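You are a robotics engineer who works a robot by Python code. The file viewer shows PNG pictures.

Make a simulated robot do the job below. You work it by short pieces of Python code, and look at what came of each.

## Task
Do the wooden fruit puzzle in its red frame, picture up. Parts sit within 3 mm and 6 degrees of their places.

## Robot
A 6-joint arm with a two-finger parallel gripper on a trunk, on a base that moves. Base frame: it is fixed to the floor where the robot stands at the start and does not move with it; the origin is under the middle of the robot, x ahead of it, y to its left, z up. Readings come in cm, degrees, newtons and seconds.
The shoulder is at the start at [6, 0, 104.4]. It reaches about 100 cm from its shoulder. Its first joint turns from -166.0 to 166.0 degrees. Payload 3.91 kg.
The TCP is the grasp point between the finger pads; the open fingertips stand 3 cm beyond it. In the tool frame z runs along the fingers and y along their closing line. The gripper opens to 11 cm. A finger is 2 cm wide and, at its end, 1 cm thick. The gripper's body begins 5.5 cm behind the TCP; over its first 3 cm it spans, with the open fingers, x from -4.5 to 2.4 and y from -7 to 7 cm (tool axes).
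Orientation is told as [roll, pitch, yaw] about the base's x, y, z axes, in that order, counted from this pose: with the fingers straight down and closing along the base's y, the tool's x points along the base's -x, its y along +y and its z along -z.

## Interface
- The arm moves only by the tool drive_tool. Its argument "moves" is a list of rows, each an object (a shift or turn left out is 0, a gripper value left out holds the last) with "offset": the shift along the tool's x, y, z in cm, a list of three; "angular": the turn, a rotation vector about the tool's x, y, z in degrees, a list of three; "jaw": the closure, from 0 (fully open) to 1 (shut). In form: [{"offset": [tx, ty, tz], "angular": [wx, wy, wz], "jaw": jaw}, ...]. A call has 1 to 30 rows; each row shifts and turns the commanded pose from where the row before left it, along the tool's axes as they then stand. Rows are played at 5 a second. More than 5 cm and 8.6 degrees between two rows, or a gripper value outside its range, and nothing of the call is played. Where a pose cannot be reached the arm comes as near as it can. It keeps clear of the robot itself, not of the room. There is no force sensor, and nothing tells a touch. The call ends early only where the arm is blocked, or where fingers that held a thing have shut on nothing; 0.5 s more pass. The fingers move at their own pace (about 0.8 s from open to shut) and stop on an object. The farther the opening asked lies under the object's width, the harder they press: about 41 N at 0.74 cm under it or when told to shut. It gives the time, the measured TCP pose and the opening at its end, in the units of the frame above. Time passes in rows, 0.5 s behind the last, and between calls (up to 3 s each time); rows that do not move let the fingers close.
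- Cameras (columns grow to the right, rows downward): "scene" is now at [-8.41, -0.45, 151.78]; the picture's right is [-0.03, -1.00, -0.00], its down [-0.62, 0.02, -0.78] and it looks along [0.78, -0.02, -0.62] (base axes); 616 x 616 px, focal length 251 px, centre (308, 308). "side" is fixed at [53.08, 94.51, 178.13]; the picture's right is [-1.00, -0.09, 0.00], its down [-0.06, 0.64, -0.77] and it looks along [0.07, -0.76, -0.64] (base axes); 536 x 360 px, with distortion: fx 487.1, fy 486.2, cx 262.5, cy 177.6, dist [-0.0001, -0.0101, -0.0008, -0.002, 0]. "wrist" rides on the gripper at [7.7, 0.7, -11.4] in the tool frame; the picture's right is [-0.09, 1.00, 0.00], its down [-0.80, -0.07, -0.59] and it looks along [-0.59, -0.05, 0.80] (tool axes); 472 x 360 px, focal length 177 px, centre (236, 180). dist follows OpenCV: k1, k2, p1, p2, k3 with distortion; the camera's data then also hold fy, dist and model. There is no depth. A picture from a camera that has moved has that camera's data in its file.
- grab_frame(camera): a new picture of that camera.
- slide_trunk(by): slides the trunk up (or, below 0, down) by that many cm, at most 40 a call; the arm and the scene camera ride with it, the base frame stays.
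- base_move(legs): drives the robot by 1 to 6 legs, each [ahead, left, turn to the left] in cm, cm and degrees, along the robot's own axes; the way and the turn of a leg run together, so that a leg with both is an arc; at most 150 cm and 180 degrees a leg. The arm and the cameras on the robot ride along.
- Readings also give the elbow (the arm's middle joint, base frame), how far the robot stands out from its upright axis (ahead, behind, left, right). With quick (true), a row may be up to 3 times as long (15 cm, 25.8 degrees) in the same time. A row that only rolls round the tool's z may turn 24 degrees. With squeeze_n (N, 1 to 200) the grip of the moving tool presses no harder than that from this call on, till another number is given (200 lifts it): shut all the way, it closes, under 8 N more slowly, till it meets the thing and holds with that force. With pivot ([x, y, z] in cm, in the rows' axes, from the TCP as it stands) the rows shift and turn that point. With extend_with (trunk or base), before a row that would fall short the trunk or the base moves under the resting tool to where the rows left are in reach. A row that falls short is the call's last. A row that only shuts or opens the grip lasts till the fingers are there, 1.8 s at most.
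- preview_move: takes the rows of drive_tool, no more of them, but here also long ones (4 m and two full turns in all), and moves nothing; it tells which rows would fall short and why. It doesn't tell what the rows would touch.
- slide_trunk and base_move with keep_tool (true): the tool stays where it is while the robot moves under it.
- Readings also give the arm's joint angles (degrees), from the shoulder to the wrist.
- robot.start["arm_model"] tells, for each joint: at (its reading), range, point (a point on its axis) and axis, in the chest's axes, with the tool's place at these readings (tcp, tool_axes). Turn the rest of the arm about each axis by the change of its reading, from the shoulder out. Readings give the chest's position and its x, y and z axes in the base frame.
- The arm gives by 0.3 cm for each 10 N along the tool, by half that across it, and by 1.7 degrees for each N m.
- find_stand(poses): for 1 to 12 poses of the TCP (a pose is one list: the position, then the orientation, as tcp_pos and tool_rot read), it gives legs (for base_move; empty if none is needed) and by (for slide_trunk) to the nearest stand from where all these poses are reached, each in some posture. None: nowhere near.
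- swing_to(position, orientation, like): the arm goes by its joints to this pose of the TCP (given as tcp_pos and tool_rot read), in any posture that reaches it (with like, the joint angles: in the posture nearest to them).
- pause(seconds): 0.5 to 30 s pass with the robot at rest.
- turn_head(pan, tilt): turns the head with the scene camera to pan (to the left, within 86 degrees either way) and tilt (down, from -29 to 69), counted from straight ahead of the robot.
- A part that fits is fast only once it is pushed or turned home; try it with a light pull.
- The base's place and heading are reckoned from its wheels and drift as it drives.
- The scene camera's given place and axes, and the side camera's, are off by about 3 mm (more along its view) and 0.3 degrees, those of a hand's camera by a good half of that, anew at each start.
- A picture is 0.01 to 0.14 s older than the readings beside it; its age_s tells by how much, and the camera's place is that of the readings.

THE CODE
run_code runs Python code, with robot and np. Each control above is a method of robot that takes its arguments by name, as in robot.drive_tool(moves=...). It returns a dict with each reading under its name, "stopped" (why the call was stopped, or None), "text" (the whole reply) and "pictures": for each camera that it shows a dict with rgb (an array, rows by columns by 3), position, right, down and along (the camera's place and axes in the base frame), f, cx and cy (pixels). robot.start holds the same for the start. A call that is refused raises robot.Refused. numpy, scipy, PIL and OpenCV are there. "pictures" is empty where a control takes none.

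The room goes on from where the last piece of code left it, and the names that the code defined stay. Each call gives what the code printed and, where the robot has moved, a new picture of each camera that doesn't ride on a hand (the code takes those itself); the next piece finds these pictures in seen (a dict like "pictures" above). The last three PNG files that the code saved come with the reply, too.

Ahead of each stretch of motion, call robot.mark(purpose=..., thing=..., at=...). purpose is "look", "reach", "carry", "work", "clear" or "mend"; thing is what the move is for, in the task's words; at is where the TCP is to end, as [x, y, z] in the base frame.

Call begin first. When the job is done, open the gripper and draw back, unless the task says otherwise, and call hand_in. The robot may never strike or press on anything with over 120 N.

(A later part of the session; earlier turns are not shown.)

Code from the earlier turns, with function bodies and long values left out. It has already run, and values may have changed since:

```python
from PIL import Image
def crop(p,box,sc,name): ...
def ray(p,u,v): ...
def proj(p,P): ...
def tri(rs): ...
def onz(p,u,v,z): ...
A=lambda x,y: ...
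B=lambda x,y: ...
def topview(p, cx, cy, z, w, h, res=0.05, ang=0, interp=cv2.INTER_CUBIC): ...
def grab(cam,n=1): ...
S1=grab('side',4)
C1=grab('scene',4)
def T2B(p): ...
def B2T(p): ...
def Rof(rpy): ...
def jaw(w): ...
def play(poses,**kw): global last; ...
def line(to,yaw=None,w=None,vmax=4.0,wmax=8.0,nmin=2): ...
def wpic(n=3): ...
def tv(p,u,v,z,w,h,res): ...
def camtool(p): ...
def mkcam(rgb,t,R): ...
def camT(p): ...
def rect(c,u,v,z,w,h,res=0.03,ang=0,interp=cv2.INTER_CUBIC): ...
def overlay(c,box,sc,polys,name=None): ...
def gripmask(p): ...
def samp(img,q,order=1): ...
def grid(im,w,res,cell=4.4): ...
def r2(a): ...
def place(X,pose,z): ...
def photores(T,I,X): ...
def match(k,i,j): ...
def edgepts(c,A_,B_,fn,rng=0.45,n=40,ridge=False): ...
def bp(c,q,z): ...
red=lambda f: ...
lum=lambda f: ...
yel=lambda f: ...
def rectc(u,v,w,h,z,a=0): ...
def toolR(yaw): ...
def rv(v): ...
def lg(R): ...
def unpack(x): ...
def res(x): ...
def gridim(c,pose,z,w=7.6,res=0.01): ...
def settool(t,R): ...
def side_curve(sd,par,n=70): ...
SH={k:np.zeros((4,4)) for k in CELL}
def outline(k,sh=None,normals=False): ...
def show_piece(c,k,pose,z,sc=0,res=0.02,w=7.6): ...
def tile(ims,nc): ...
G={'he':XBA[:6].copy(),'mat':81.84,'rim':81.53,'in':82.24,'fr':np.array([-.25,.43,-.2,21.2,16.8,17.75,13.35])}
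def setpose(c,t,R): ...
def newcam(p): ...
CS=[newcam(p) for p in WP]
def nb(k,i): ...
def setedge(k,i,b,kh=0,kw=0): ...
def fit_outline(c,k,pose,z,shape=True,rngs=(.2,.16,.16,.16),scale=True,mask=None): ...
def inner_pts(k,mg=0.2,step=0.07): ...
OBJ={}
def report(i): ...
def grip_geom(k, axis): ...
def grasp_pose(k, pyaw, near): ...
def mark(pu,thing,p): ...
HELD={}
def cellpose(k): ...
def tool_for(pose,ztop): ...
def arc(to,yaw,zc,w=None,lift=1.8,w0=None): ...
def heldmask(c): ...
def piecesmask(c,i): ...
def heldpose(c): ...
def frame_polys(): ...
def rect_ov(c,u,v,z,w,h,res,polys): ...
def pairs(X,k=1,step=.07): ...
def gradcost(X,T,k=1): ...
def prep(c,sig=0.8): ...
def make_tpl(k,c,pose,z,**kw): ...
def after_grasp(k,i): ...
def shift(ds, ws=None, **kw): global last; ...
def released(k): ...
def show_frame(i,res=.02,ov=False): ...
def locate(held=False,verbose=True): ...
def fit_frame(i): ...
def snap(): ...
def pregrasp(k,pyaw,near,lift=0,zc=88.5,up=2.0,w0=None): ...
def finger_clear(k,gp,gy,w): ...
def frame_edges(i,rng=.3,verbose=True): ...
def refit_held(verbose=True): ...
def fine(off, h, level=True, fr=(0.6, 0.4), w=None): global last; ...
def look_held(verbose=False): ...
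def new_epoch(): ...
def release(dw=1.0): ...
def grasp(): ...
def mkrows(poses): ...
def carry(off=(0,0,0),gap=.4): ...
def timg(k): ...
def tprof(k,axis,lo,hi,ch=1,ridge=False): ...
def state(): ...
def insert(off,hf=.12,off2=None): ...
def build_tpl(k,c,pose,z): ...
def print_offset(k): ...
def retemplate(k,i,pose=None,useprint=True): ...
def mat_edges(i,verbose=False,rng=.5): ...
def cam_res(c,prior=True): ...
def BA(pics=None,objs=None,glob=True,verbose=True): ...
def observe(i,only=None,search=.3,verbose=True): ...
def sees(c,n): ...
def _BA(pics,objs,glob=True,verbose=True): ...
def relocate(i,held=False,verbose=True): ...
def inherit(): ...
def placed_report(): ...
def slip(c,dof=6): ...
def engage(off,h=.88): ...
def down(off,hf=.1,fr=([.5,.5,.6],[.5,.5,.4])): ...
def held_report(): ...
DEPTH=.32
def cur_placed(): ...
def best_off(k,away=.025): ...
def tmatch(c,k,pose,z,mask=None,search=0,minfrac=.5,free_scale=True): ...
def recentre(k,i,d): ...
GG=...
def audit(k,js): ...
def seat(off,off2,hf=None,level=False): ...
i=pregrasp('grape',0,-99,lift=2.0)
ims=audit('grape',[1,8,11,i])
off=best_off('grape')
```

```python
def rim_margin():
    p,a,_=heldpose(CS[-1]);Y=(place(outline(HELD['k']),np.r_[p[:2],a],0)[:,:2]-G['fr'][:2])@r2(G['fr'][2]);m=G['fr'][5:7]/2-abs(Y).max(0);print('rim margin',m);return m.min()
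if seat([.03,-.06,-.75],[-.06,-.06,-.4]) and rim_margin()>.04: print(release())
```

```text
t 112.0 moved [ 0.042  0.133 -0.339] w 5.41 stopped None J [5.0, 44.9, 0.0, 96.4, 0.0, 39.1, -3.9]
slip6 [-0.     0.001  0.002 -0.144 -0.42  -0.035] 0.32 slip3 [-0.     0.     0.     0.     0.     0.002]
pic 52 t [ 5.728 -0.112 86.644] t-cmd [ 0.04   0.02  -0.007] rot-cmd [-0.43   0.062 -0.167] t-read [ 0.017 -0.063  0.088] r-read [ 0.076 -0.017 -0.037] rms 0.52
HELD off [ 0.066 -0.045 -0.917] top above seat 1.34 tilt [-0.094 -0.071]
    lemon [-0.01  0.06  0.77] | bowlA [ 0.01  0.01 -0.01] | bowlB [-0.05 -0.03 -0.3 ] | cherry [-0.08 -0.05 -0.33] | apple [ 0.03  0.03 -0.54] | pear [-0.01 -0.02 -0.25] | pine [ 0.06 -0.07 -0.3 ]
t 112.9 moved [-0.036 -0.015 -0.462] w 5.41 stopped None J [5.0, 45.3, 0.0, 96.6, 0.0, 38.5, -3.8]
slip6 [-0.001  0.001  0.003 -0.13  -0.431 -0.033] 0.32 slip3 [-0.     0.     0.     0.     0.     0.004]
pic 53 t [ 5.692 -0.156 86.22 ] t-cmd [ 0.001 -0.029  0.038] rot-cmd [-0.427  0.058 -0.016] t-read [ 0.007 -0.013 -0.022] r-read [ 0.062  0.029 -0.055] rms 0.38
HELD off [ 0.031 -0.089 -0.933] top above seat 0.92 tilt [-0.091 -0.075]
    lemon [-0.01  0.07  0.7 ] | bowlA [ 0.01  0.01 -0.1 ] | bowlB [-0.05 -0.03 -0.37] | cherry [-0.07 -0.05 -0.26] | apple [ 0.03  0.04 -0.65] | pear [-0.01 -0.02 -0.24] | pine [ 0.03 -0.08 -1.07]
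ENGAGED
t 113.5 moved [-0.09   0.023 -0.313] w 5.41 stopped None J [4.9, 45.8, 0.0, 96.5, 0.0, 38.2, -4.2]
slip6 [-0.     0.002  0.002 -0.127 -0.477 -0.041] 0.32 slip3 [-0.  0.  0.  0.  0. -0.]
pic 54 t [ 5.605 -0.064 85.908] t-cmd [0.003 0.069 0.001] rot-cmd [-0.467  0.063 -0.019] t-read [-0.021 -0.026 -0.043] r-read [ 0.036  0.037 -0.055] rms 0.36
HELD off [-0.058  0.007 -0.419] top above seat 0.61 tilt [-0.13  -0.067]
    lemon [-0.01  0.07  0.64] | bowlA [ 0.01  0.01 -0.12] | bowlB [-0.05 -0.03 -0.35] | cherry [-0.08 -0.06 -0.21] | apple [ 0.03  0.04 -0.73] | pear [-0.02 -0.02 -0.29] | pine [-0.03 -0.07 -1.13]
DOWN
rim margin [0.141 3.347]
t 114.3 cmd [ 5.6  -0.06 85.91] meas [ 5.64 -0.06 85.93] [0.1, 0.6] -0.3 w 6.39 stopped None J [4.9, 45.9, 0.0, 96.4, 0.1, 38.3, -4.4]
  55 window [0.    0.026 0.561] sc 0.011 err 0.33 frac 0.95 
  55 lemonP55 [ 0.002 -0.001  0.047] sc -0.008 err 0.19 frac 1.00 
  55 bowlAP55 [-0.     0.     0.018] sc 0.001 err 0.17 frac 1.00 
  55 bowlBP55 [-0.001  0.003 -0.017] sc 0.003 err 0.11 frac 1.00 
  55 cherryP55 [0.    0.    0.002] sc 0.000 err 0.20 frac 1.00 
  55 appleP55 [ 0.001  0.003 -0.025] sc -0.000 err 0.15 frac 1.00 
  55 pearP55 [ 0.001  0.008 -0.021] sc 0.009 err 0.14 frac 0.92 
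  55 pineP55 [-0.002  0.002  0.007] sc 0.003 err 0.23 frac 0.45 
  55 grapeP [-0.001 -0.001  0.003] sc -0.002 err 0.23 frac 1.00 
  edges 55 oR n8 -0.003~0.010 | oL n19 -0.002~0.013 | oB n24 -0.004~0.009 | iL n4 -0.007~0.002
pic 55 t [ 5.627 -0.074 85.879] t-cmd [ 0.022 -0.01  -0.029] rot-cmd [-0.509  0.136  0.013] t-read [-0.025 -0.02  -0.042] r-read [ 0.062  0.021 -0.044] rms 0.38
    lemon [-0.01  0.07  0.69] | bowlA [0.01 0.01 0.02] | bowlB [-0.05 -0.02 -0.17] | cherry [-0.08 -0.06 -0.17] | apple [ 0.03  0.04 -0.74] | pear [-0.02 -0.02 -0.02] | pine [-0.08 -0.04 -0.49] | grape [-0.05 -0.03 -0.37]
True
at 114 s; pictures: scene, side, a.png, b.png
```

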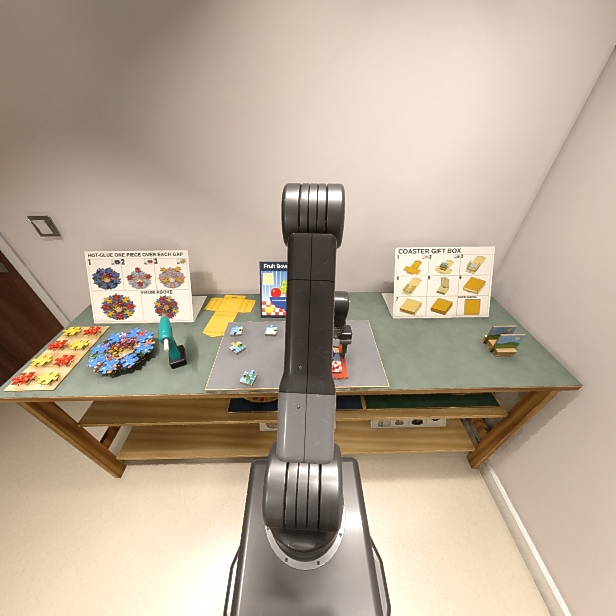

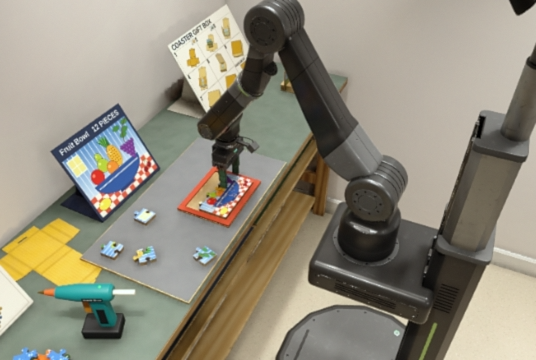

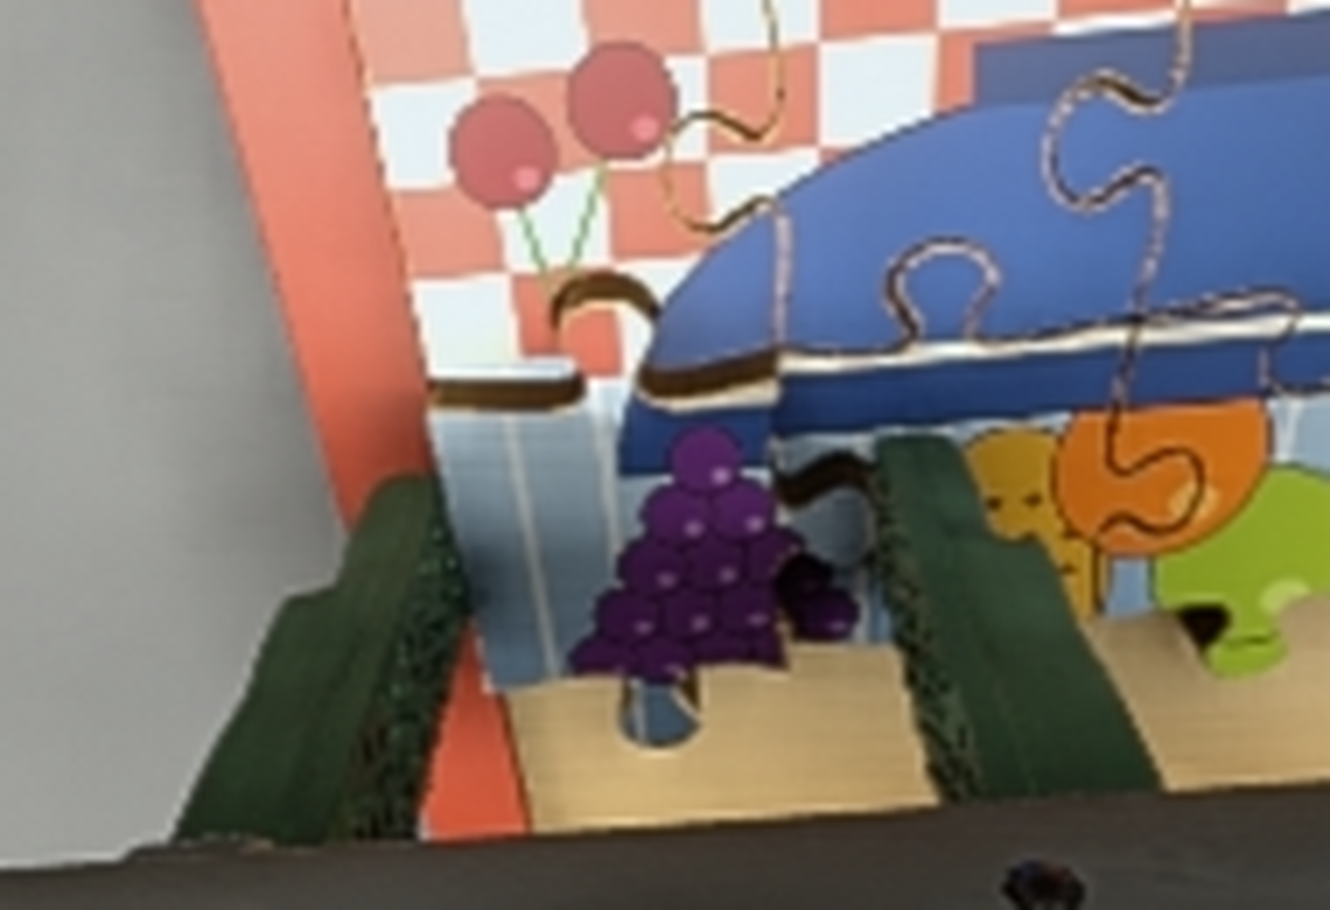

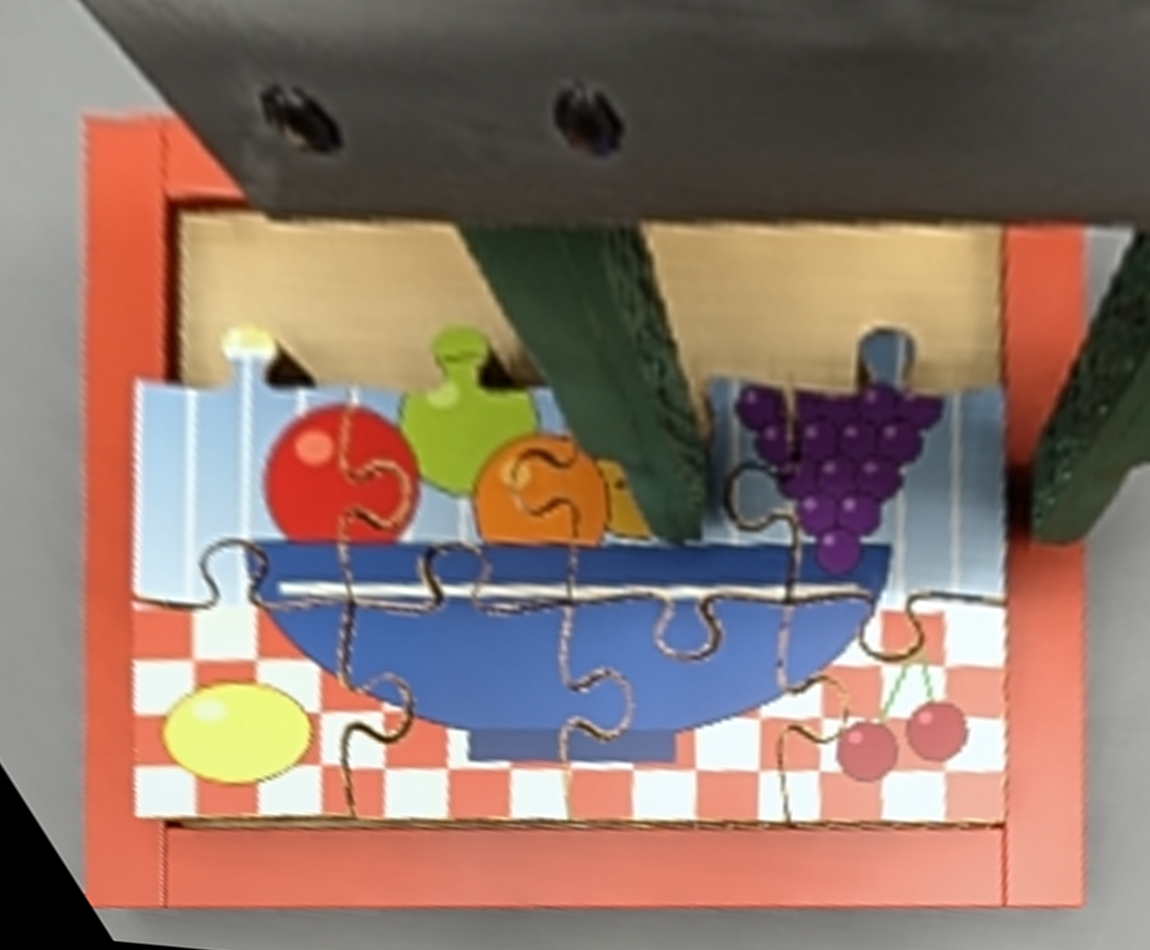

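```python
GSH={'window':np.array([0,.25])}
def grasp_pose(k,pyaw,near):
    axis=1 if abs(pyaw)==90 else 0;g,span=grip_geom(k,axis);g=g+GSH.get(k,0);po=OBJ[k]['pose']
    yaw=near+(po[2]+pyaw-near+180)%360-180
    return place(g,po,G['mat']+3-DEPTH),yaw,span
i=pregrasp('window',0,86,lift=2.0)
ims=audit('window',[1,3,49,i]);ims.append(grasp());Image.fromarray(tile(ims,3)).save('c.png')
carry(best_off('window'));Image.fromarray(show_frame(len(CS)-1)).save('b.png');off=best_off('window')
```

```text
t 117.7 rows 14 cmd [-18.02  15.38  86.76] 85.7 meas [-18.13  15.42  86.71] [0.1, -0.2] 85.8 w 6.91 stopped None J [-18.4, 58.1, 0.0, 65.3, 0.2, 56.5, -67.3]
  56 window [-0.001  0.002  0.088] sc -0.006 err 0.16 frac 1.00 
  56 leaf [-0.006 -0.005 -0.245] sc 0.004 err 0.25 frac 0.58 
  edges 56 oL n12 -0.007~0.006
pic 56 t [-18.089  15.428  86.736] t-cmd [-0.072  0.048 -0.026] rot-cmd [-0.137  0.184  0.18 ] t-read [ 0.012 -0.021  0.015] r-read [0.014 0.001 0.066] rms 0.26
    lemon [-0.01  0.07  0.69] | bowlA [0.01 0.01 0.02] | bowlB [-0.05 -0.02 -0.17] | cherry [-0.08 -0.06 -0.17] | apple [ 0.03  0.04 -0.74] | pear [-0.02 -0.02 -0.02] | pine [-0.08 -0.04 -0.49] | grape [-0.05 -0.03 -0.37]
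audit 1 [-0.019 -0.005] -0.31 cam dir [ -9.102 -11.88 ]
audit 3 [0.001 0.002] -0.00 cam dir [ 0.384 -0.471]
audit 49 [0.01 0.  ] -0.11 cam dir [ 4.947 -1.53 ]
audit 56 [ 0.007 -0.013] -0.22 cam dir [-0.082 -7.278]
span 5.515032728338772 [(np.float64(6.41), 'frame'), (np.float64(8.4), 'pinetop')]
t 121.2 rows 3 cmd [-18.02  15.38  84.76] 85.7 meas [-17.82  15.55  84.69] [-0.2, 0.3] 85.9 w 5.42 stopped None J [-18.4, 59.8, 0.0, 65.8, -0.5, 54.1, -66.8]
pic 57 t [-17.862  15.511  84.71 ] t-cmd [ 0.155  0.131 -0.051] rot-cmd [ 0.205 -0.326  0.12 ] t-read [-0.055  0.025  0.014] r-read [0.002 0.001 0.007] rms 0.15
held tpl [0.094 0.162 0.299] 0.18 outline [0.11  0.142 0.113] sc -0.0018 e 0.012
in tool [0.429 0.587 2.629]
refit [0.421 0.578 2.629] angle in hand 0.18 sc -0.0068 [-0.003  0.    -0.02 ]
best off window [ 0.086  0.063 -0.666] worst 0.003
t 124.5 rows 14 cmd [-6.25  4.92 86.89] -0.8 meas [-6.37  4.7  87.  ] [-0.3, 0.3] -0.8 w 5.42 stopped None J [-9.4, 47.3, 0.0, 89.8, -0.1, 43.2, 10.6]
slip6 [-0.001  0.008 -0.007 -0.174 -0.086 -0.041] 0.37 slip3 [-0.001  0.002  0.     0.     0.    -0.034]
  58 pinetop [-0.001  0.02   0.051] sc -0.009 err 0.22 frac 0.44 
  58 peartop [ 0.008  0.016 -0.059] sc 0.003 err 0.27 frac 1.00 
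  58 lemonP55 [ 0.005 -0.004  0.12 ] sc -0.013 err 0.24 frac 0.83 
  58 bowlAP55 [ 0.003 -0.007  0.007] sc 0.001 err 0.23 frac 0.93 
  58 bowlBP55 [-0.01   0.005  0.057] sc 0.005 err 0.12 frac 1.00 
  58 cherryP55 [-0.     0.004 -0.019] sc 0.002 err 0.23 frac 1.00 
  58 appleP55 [-0.003 -0.003 -0.102] sc 0.004 err 0.18 frac 0.98 
  58 pearP55 [0.001 0.01  0.015] sc 0.012 err 0.23 frac 1.00 
  58 pineP55 [-0.008  0.005  0.338] sc -0.003 err 0.23 frac 1.00 
  58 grapeP [0.007 0.005 0.111] sc 0.001 err 0.22 frac 1.00 
  edges 58 oR n15 -0.001~0.005 | oT n9 -0.008~0.009 | oL n11 -0.003~0.010 | iR n4 0.001~0.001 | iT n9 -0.020~0.012
pic 58 t [-6.351  4.702 86.957] t-cmd [-0.097 -0.213  0.062] rot-cmd [-0.312 -0.136  0.027] t-read [-0.055 -0.015 -0.032] r-read [0.04  0.098 0.   ] rms 0.51
G {'he': [0.151, 0.099, -0.201, -0.039, 0.084, 0.048], 'mat': 82.086, 'rim': 81.826, 'in': 82.67, 'fr': [-0.311, 0.029, 0.034, 21.102, 16.682, 17.728, 13.3]} rms 0.43
refit [0.424 0.577 2.624] angle in hand 0.18 sc -0.0069 [-0.003  0.    -0.02 ]
HELD off [-0.015 -0.152 -0.649] top above seat 1.66 tilt [0.006 0.079]
    lemon [-0.01  0.06  0.75] | bowlA [0.01 0.   0.02] | bowlB [-0.06 -0.03 -0.16] | cherry [-0.08 -0.06 -0.18] | apple [ 0.03  0.03 -0.78] | pear [-0.02 -0.03 -0.02] | pine [-0.09 -0.04 -0.32] | grape [-0.05 -0.04 -0.3 ]
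best off window [ 0.088  0.055 -0.705] worst 0.003
at 124 s; pictures: scene, side, c.png, a.png, b.png
```

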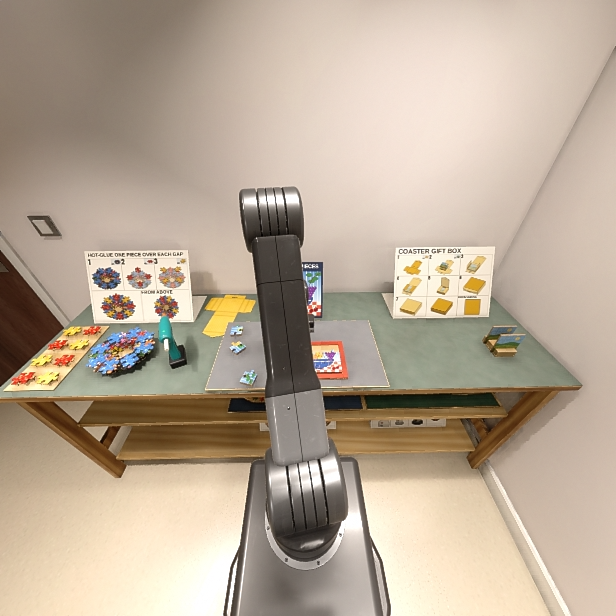

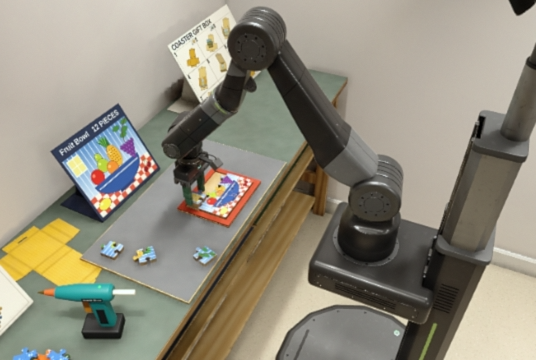

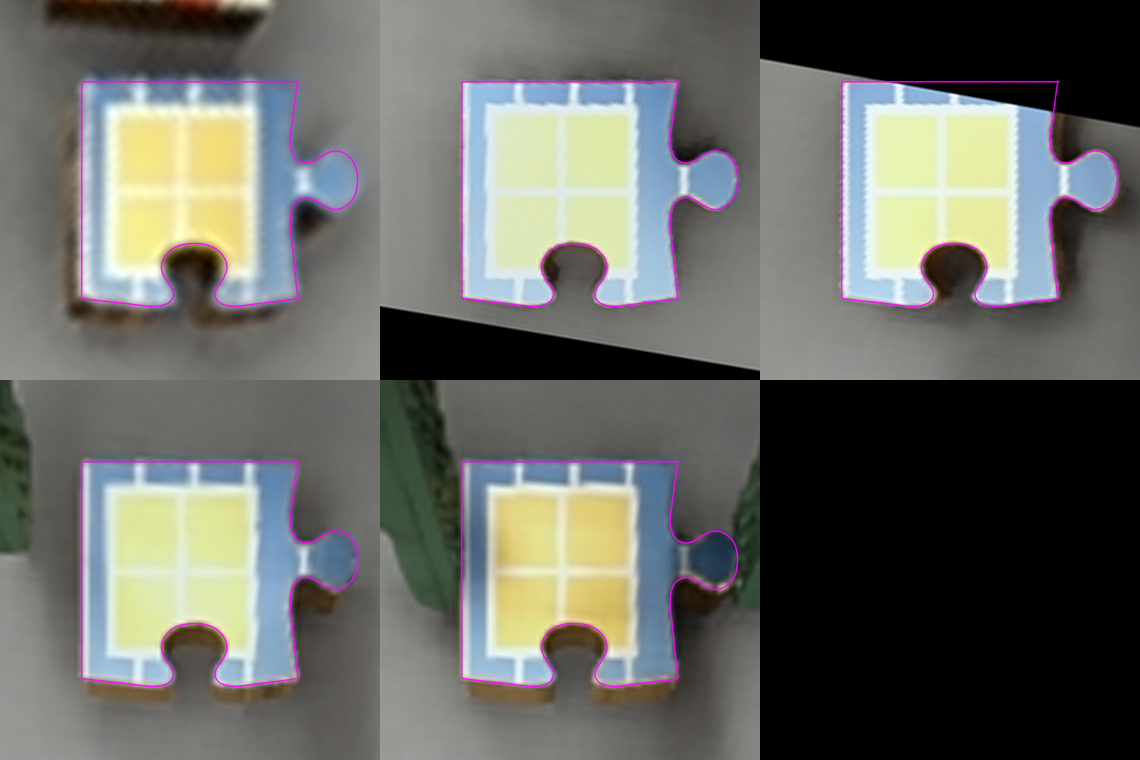

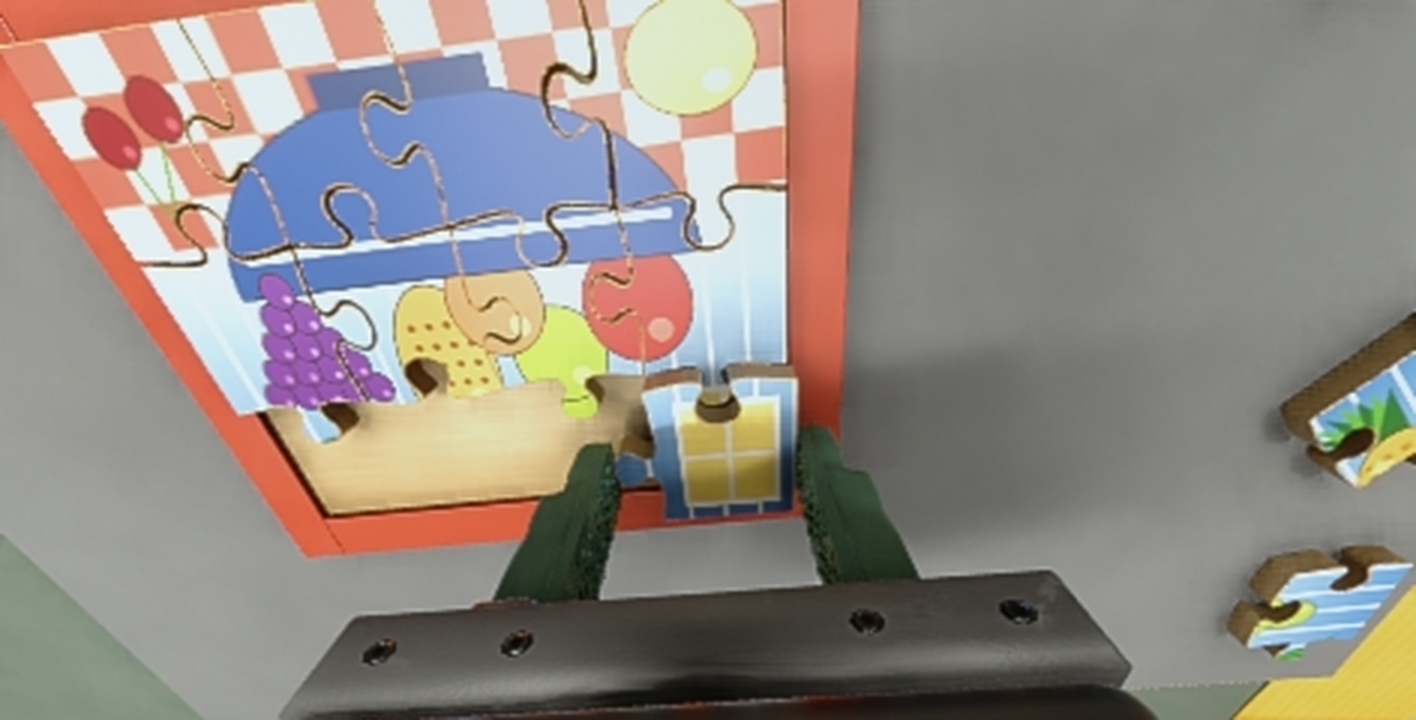

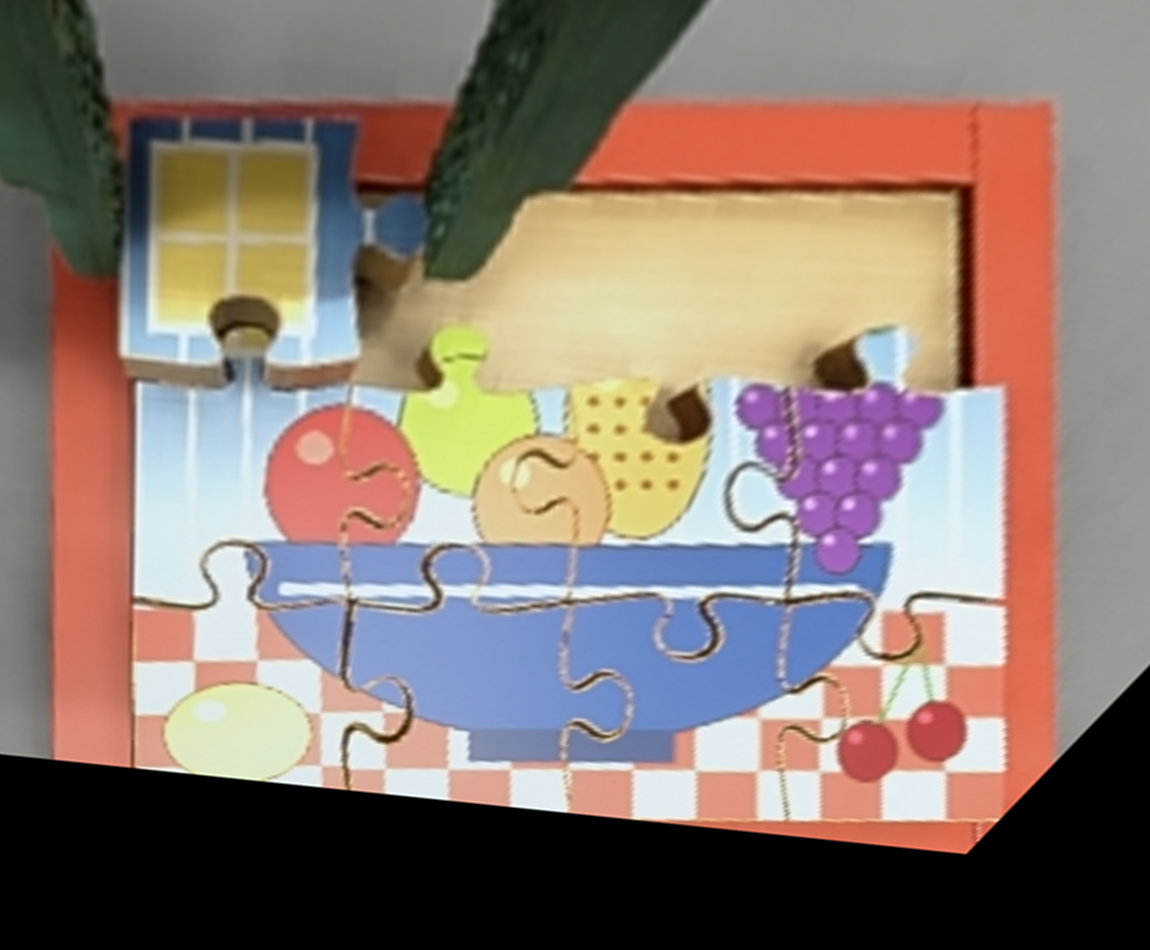

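```python
if seat([.07,.05,-.3],[.01,-.06,-.1],hf=.12): print(release())
```

```text
t 125.1 moved [ 0.082  0.206 -0.314] w 5.42 stopped None J [-9.2, 47.8, 0.0, 89.4, -0.2, 43.1, 10.4]
slip6 [-0.001  0.007 -0.004 -0.148 -0.061 -0.04 ] 0.38 slip3 [-0.001  0.002  0.     0.     0.    -0.035]
pic 59 t [-6.261  4.931 86.635] t-cmd [ 0.007  0.022 -0.008] rot-cmd [-0.368 -0.161 -0.248] t-read [ 0.044 -0.005  0.003] r-read [-0.006 -0.075 -0.074] rms 0.47
HELD off [ 0.075  0.072 -0.549] top above seat 1.34 tilt [-0.056  0.064]
    lemon [-0.01  0.06  0.75] | bowlA [0.01 0.   0.11] | bowlB [-0.06 -0.03 -0.16] | cherry [-0.08 -0.05 -0.19] | apple [ 0.03  0.03 -0.84] | pear [-0.02 -0.03 -0.05] | pine [-0.09 -0.04 -0.27] | grape [-0.05 -0.03 -0.25]
t 126.0 moved [-0.005 -0.022 -0.462] w 5.42 stopped None J [-9.3, 48.3, 0.0, 89.5, -0.2, 42.5, 10.4]
slip6 [-0.001  0.007 -0.004 -0.152 -0.078 -0.036] 0.38 slip3 [-0.001  0.002  0.     0.     0.    -0.031]
pic 60 t [-6.334  4.901 86.178] t-cmd [-0.068 -0.008  0.005] rot-cmd [-0.339 -0.165 -0.006] t-read [-0.048 -0.083  0.004] r-read [ 0.004 -0.026 -0.021] rms 0.50
HELD off [ 0.003  0.043 -0.555] top above seat 0.88 tilt [-0.027  0.06 ]
    lemon [-0.01  0.06  0.7 ] | bowlA [ 0.   -0.    0.27] | bowlB [-0.06 -0.03 -0.19] | cherry [-0.08 -0.05 -0.18] | apple [ 0.03  0.03 -0.73] | pear [-0.02 -0.03 -0.17] | pine [-0.09 -0.04 -0.17] | grape [-0.05 -0.04 -0.25]
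ENGAGED
t 126.9 moved [ 0.004 -0.099 -0.765] w 5.42 stopped None J [-9.3, 49.1, 0.0, 89.6, -0.2, 41.6, 10.0]
slip6 [-0.001  0.006 -0.004 -0.133 -0.07  -0.032] 0.38 slip3 [-0.001  0.003  0.     0.     0.    -0.027]
pic 61 t [-6.324  4.851 85.393] t-cmd [ 0.006  0.049 -0.02 ] rot-cmd [-0.382 -0.181  0.056] t-read [ 0.025  0.061 -0.015] r-read [ 0.034 -0.004  0.06 ] rms 0.57
HELD off [ 0.017 -0.014 -0.045] top above seat 0.10 tilt [-0.072  0.047]
    lemon [0.   0.03 0.42] | bowlA [ 0.   -0.    0.27] | bowlB [-0.06 -0.02 -0.19] | cherry [-0.08 -0.05 -0.25] | apple [ 0.04 -0.05 -0.11] | pear [-0.01 -0.03 -0.06] | pine [-0.08 -0.04 -0.15] | grape [-0.05 -0.03 -0.21]
DOWN
t 127.9 cmd [-6.32  4.85 85.39] meas [-6.33  4.8  85.3 ] [-0.2, 0.5] -0.3 w 6.44 stopped None J [-9.4, 49.1, 0.0, 89.6, -0.2, 41.7, 10.0]
  62 peartop [-0.012  0.032  0.291] sc -0.001 err 0.27 frac 0.90 
  62 lemonP62 [ 0.002  0.006 -0.058] sc -0.012 err 0.26 frac 0.74 
  62 bowlAP62 [ 0.001  0.    -0.019] sc 0.001 err 0.25 frac 0.81 
  62 bowlBP62 [-0.001  0.004  0.026] sc 0.005 err 0.12 frac 0.91 
  62 cherryP62 [-0.002  0.001 -0.017] sc 0.005 err 0.25 frac 0.85 
  62 appleP62 [-0.003  0.001 -0.002] sc 0.005 err 0.16 frac 1.00 
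  62 pearP62 [-0.     0.008  0.021] sc 0.010 err 0.25 frac 1.00 
  62 pineP62 [ 0.001 -0.     0.042] sc -0.002 err 0.24 frac 1.00 
  62 grapeP62 [ 0.     0.002 -0.006] sc 0.001 err 0.23 frac 1.00 
  62 windowP [ 0.    -0.     0.003] sc 0.000 err 0.24 frac 1.00 
  edges 62 oR n12 -0.001~0.005 | oT n16 -0.013~0.010 | oL n10 -0.001~0.009 | iR n3 -0.003~0.001 | iT n9 -0.020~0.013
pic 62 t [-6.348  4.83  85.432] t-cmd [-0.025 -0.021  0.039] rot-cmd [-0.453 -0.188  0.009] t-read [ 0.022  0.061 -0.011] r-read [ 0.044 -0.005  0.067] rms 0.54
    lemon [-0.    0.03  0.29] | bowlA [-0.    0.    0.31] | bowlB [-0.06 -0.03 -0.18] | cherry [-0.08 -0.05 -0.18] | apple [ 0.04 -0.05 -0.34] | pear [-0.01 -0.03 -0.05] | pine [-0.08 -0.04 -0.16] | grape [-0.05 -0.03 -0.23] | window [ 0.01 -0.01 -0.11]
True
at 128 s; pictures: scene, side, a.png, b.png
```

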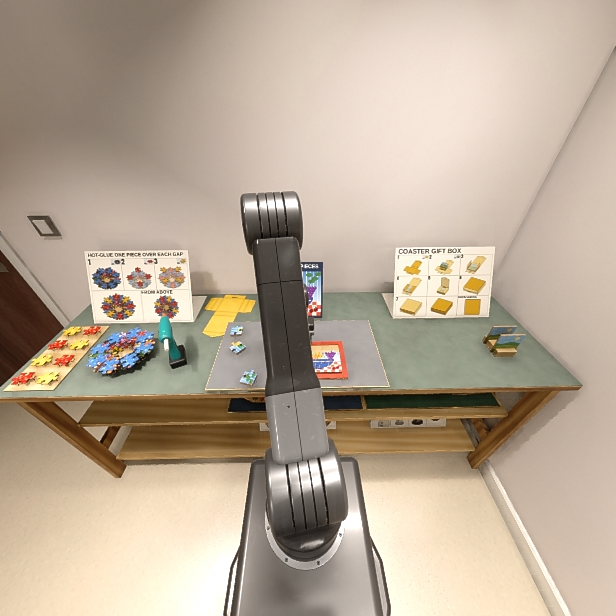

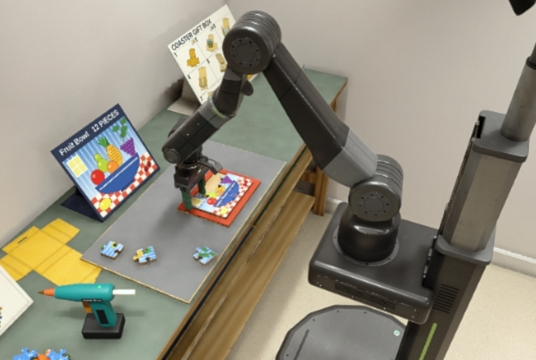

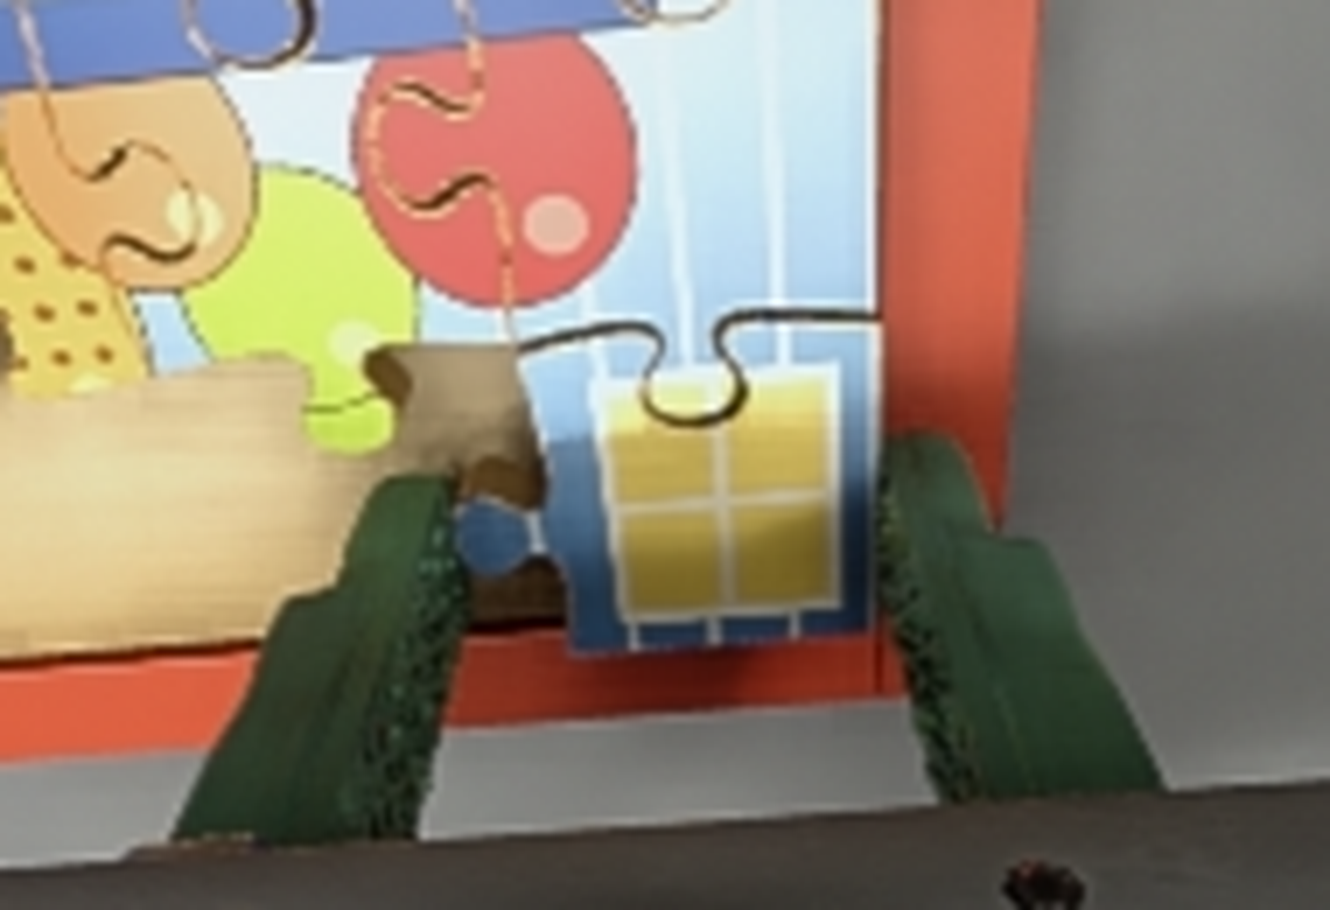

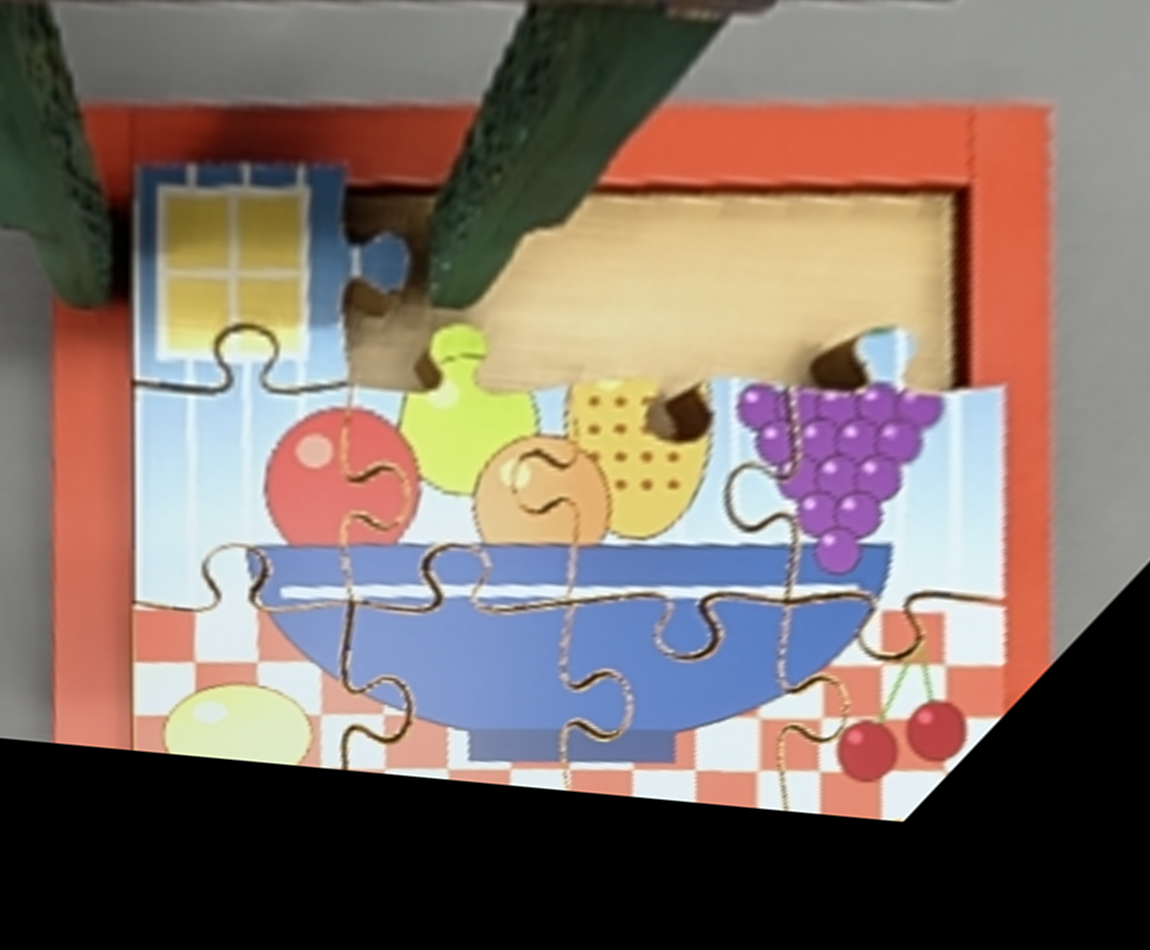

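```python
i=pregrasp('peartop',0,92,lift=2.2)
SH['peartop'][2]=SH['window'][0]*[-1,1,1,0];SH['peartop'][3]=SH['pear'][1]*[-1,1,1,0];SH['peartop'][0]=SH['pinetop'][2]*[-1,1,1,0]
im=retemplate('peartop',i);BA();settool(CS[-1]['t'],CS[-1]['R'])
ims=audit('peartop',[16,58,i]);ims.append(grasp());Image.fromarray(tile(ims,2)).save('c.png')
carry(best_off('peartop'));Image.fromarray(show_frame(len(CS)-1)).save('b.png');off=best_off('peartop')
```

```text
t 131.5 rows 15 cmd [-31.61  15.53  86.77] 92.1 meas [-31.59  15.46  86.66] [0.0, 0.2] 92.3 w 7.05 stopped None J [-29.7, 62.9, 0.0, 54.8, -0.1, 62.1, -62.1]
  63 pinetop [ 0.004 -0.001  0.205] sc -0.001 err 0.17 frac 1.00 
  63 peartop [ 0.046 -0.052 -1.566] sc 0.005 err 0.43 frac 1.00 BAD
  edges 63 
pic 63 t [-31.801  15.563  86.649] t-cmd [-0.187  0.029 -0.118] rot-cmd [-0.004 -0.124  0.166] t-read [-0.178  0.119 -0.037] r-read [ 0.003  0.009 -0.024] rms 0.17
    lemon [-0.    0.03  0.29] | bowlA [-0.    0.    0.31] | bowlB [-0.06 -0.03 -0.18] | cherry [-0.08 -0.05 -0.18] | apple [ 0.04 -0.05 -0.34] | pear [-0.01 -0.03 -0.05] | pine [-0.08 -0.04 -0.16] | grape [-0.05 -0.03 -0.23] | window [ 0.01 -0.01 -0.11]
tpl peartop [-31.524  15.107  91.947] px 0.109 sc -0.0016 err 0.012 232 [[0.01, -0.05, -0.04, 0.0], [-0.2, 0.02, 0.02, 0.0], [-0.01, 0.03, 0.03, -0.0]]
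print [0.058 0.067 0.081]
recentre peartop [-0.003  0.   ]
G {'he': [0.149, 0.094, -0.195, -0.039, 0.078, 0.04], 'mat': 82.087, 'rim': 81.826, 'in': 82.67, 'fr': [-0.307, 0.031, 0.044, 21.094, 16.675, 17.723, 13.299]} rms 0.43
audit 16 [-0.08  -0.042] -0.32 cam dir [-28.561 -11.356]
audit 58 [-0.05  -0.059] 0.10 cam dir [-18.943 -23.563]
audit 63 [0.003 0.001] -0.00 cam dir [-0.264 -7.557]
span 5.584063827398358 [(np.float64(2.38), 'pinetop'), (np.float64(17.44), 'leaf')]
t 134.2 rows 3 cmd [-31.68  15.57  84.77] 92.0 meas [-31.39  15.39  84.78] [-0.3, 0.0] 91.8 w 5.53 stopped None J [-29.5, 64.2, 0.0, 55.4, -0.1, 60.2, -61.9]
pic 64 t [-31.573  15.486  84.846] t-cmd [ 0.106 -0.084  0.079] rot-cmd [ 0.188 -0.02  -0.258] t-read [-0.115  0.003  0.047] r-read [-0.008  0.001 -0.02 ] rms 0.19
held tpl [ 0.049 -0.069 -0.097] 0.20 outline [ 0.045 -0.072  0.157] sc 0.0032 e 0.013
in tool [0.071 0.457 2.758]
refit [0.075 0.455 2.758] angle in hand 0.15 sc -0.0017 [ 0.001  0.001 -0.026]
best off peartop [ 0.03  -0.009 -0.36 ] worst 0.025
t 137.8 rows 15 cmd [-2.03  4.49 87.03] -0.4 meas [-1.98  4.42 86.96] [0.1, 0.1] -0.3 w 5.53 stopped None J [-4.3, 46.9, 0.0, 90.3, 0.1, 42.8, 4.7]
slip6 [-0.003 -0.019  0.024 -0.844 -0.324  0.066] 0.37 slip3 [-0.002 -0.001  0.     0.     0.     0.075]
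  65 lemonP62 [ 0.003  0.004 -0.118] sc -0.011 err 0.24 frac 0.77 
  65 bowlAP62 [ 0.001  0.002 -0.173] sc -0.001 err 0.23 frac 0.85 
  65 bowlBP62 [ 0.     0.003 -0.013] sc 0.002 err 0.10 frac 0.95 
  65 cherryP62 [-0.003  0.003 -0.06 ] sc 0.002 err 0.23 frac 1.00 
  65 appleP62 [ 0.002 -0.     0.103] sc 0.005 err 0.15 frac 1.00 
  65 pearP62 [-0.001  0.002  0.141] sc 0.008 err 0.23 frac 0.99 
  65 pineP62 [-0.005 -0.001  0.16 ] sc -0.006 err 0.24 frac 1.00 
  65 grapeP62 [-0.003 -0.001  0.024] sc 0.001 err 0.22 frac 1.00 
  65 windowP [ 0.001 -0.006  0.097] sc -0.010 err 0.18 frac 0.50 
  edges 65 oR n17 0.002~0.004 | oT n4 -0.023~0.009 | oL n16 0.005~0.007 | iR n3 -0.008~0.003 | iT n3 -0.014~0.018
pic 65 t [-2.006  4.51  87.046] t-cmd [0.028 0.018 0.017] rot-cmd [-0.082  0.07   0.245] t-read [0.023 0.117 0.041] r-read [ 0.064 -0.023  0.042] rms 0.46
G {'he': [0.147, 0.094, -0.19, -0.039, 0.076, 0.046], 'mat': 82.081, 'rim': 81.82, 'in': 82.664, 'fr': [-0.305, 0.03, 0.057, 21.095, 16.675, 17.723, 13.299]} rms 0.43
refit [0.072 0.454 2.763] angle in hand 0.14 sc -0.0017 [ 0.001  0.001 -0.026]
HELD off [ 0.047  0.008 -0.116] top above seat 1.62 tilt [-0.057  0.267]
    lemon [0.   0.04 0.18] | bowlA [0.   0.01 0.2 ] | bowlB [-0.06 -0.02 -0.21] | cherry [-0.08 -0.05 -0.23] | apple [ 0.04 -0.04 -0.33] | pear [-0.01 -0.03 -0.01] | pine [-0.08 -0.03 -0.12] | grape [-0.05 -0.03 -0.26] | window [ 0.03 -0.   -0.07]
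best off peartop [ 0.034 -0.006 -0.417] worst 0.029
at 138 s; pictures: scene, side, c.png, a.png, b.png
```

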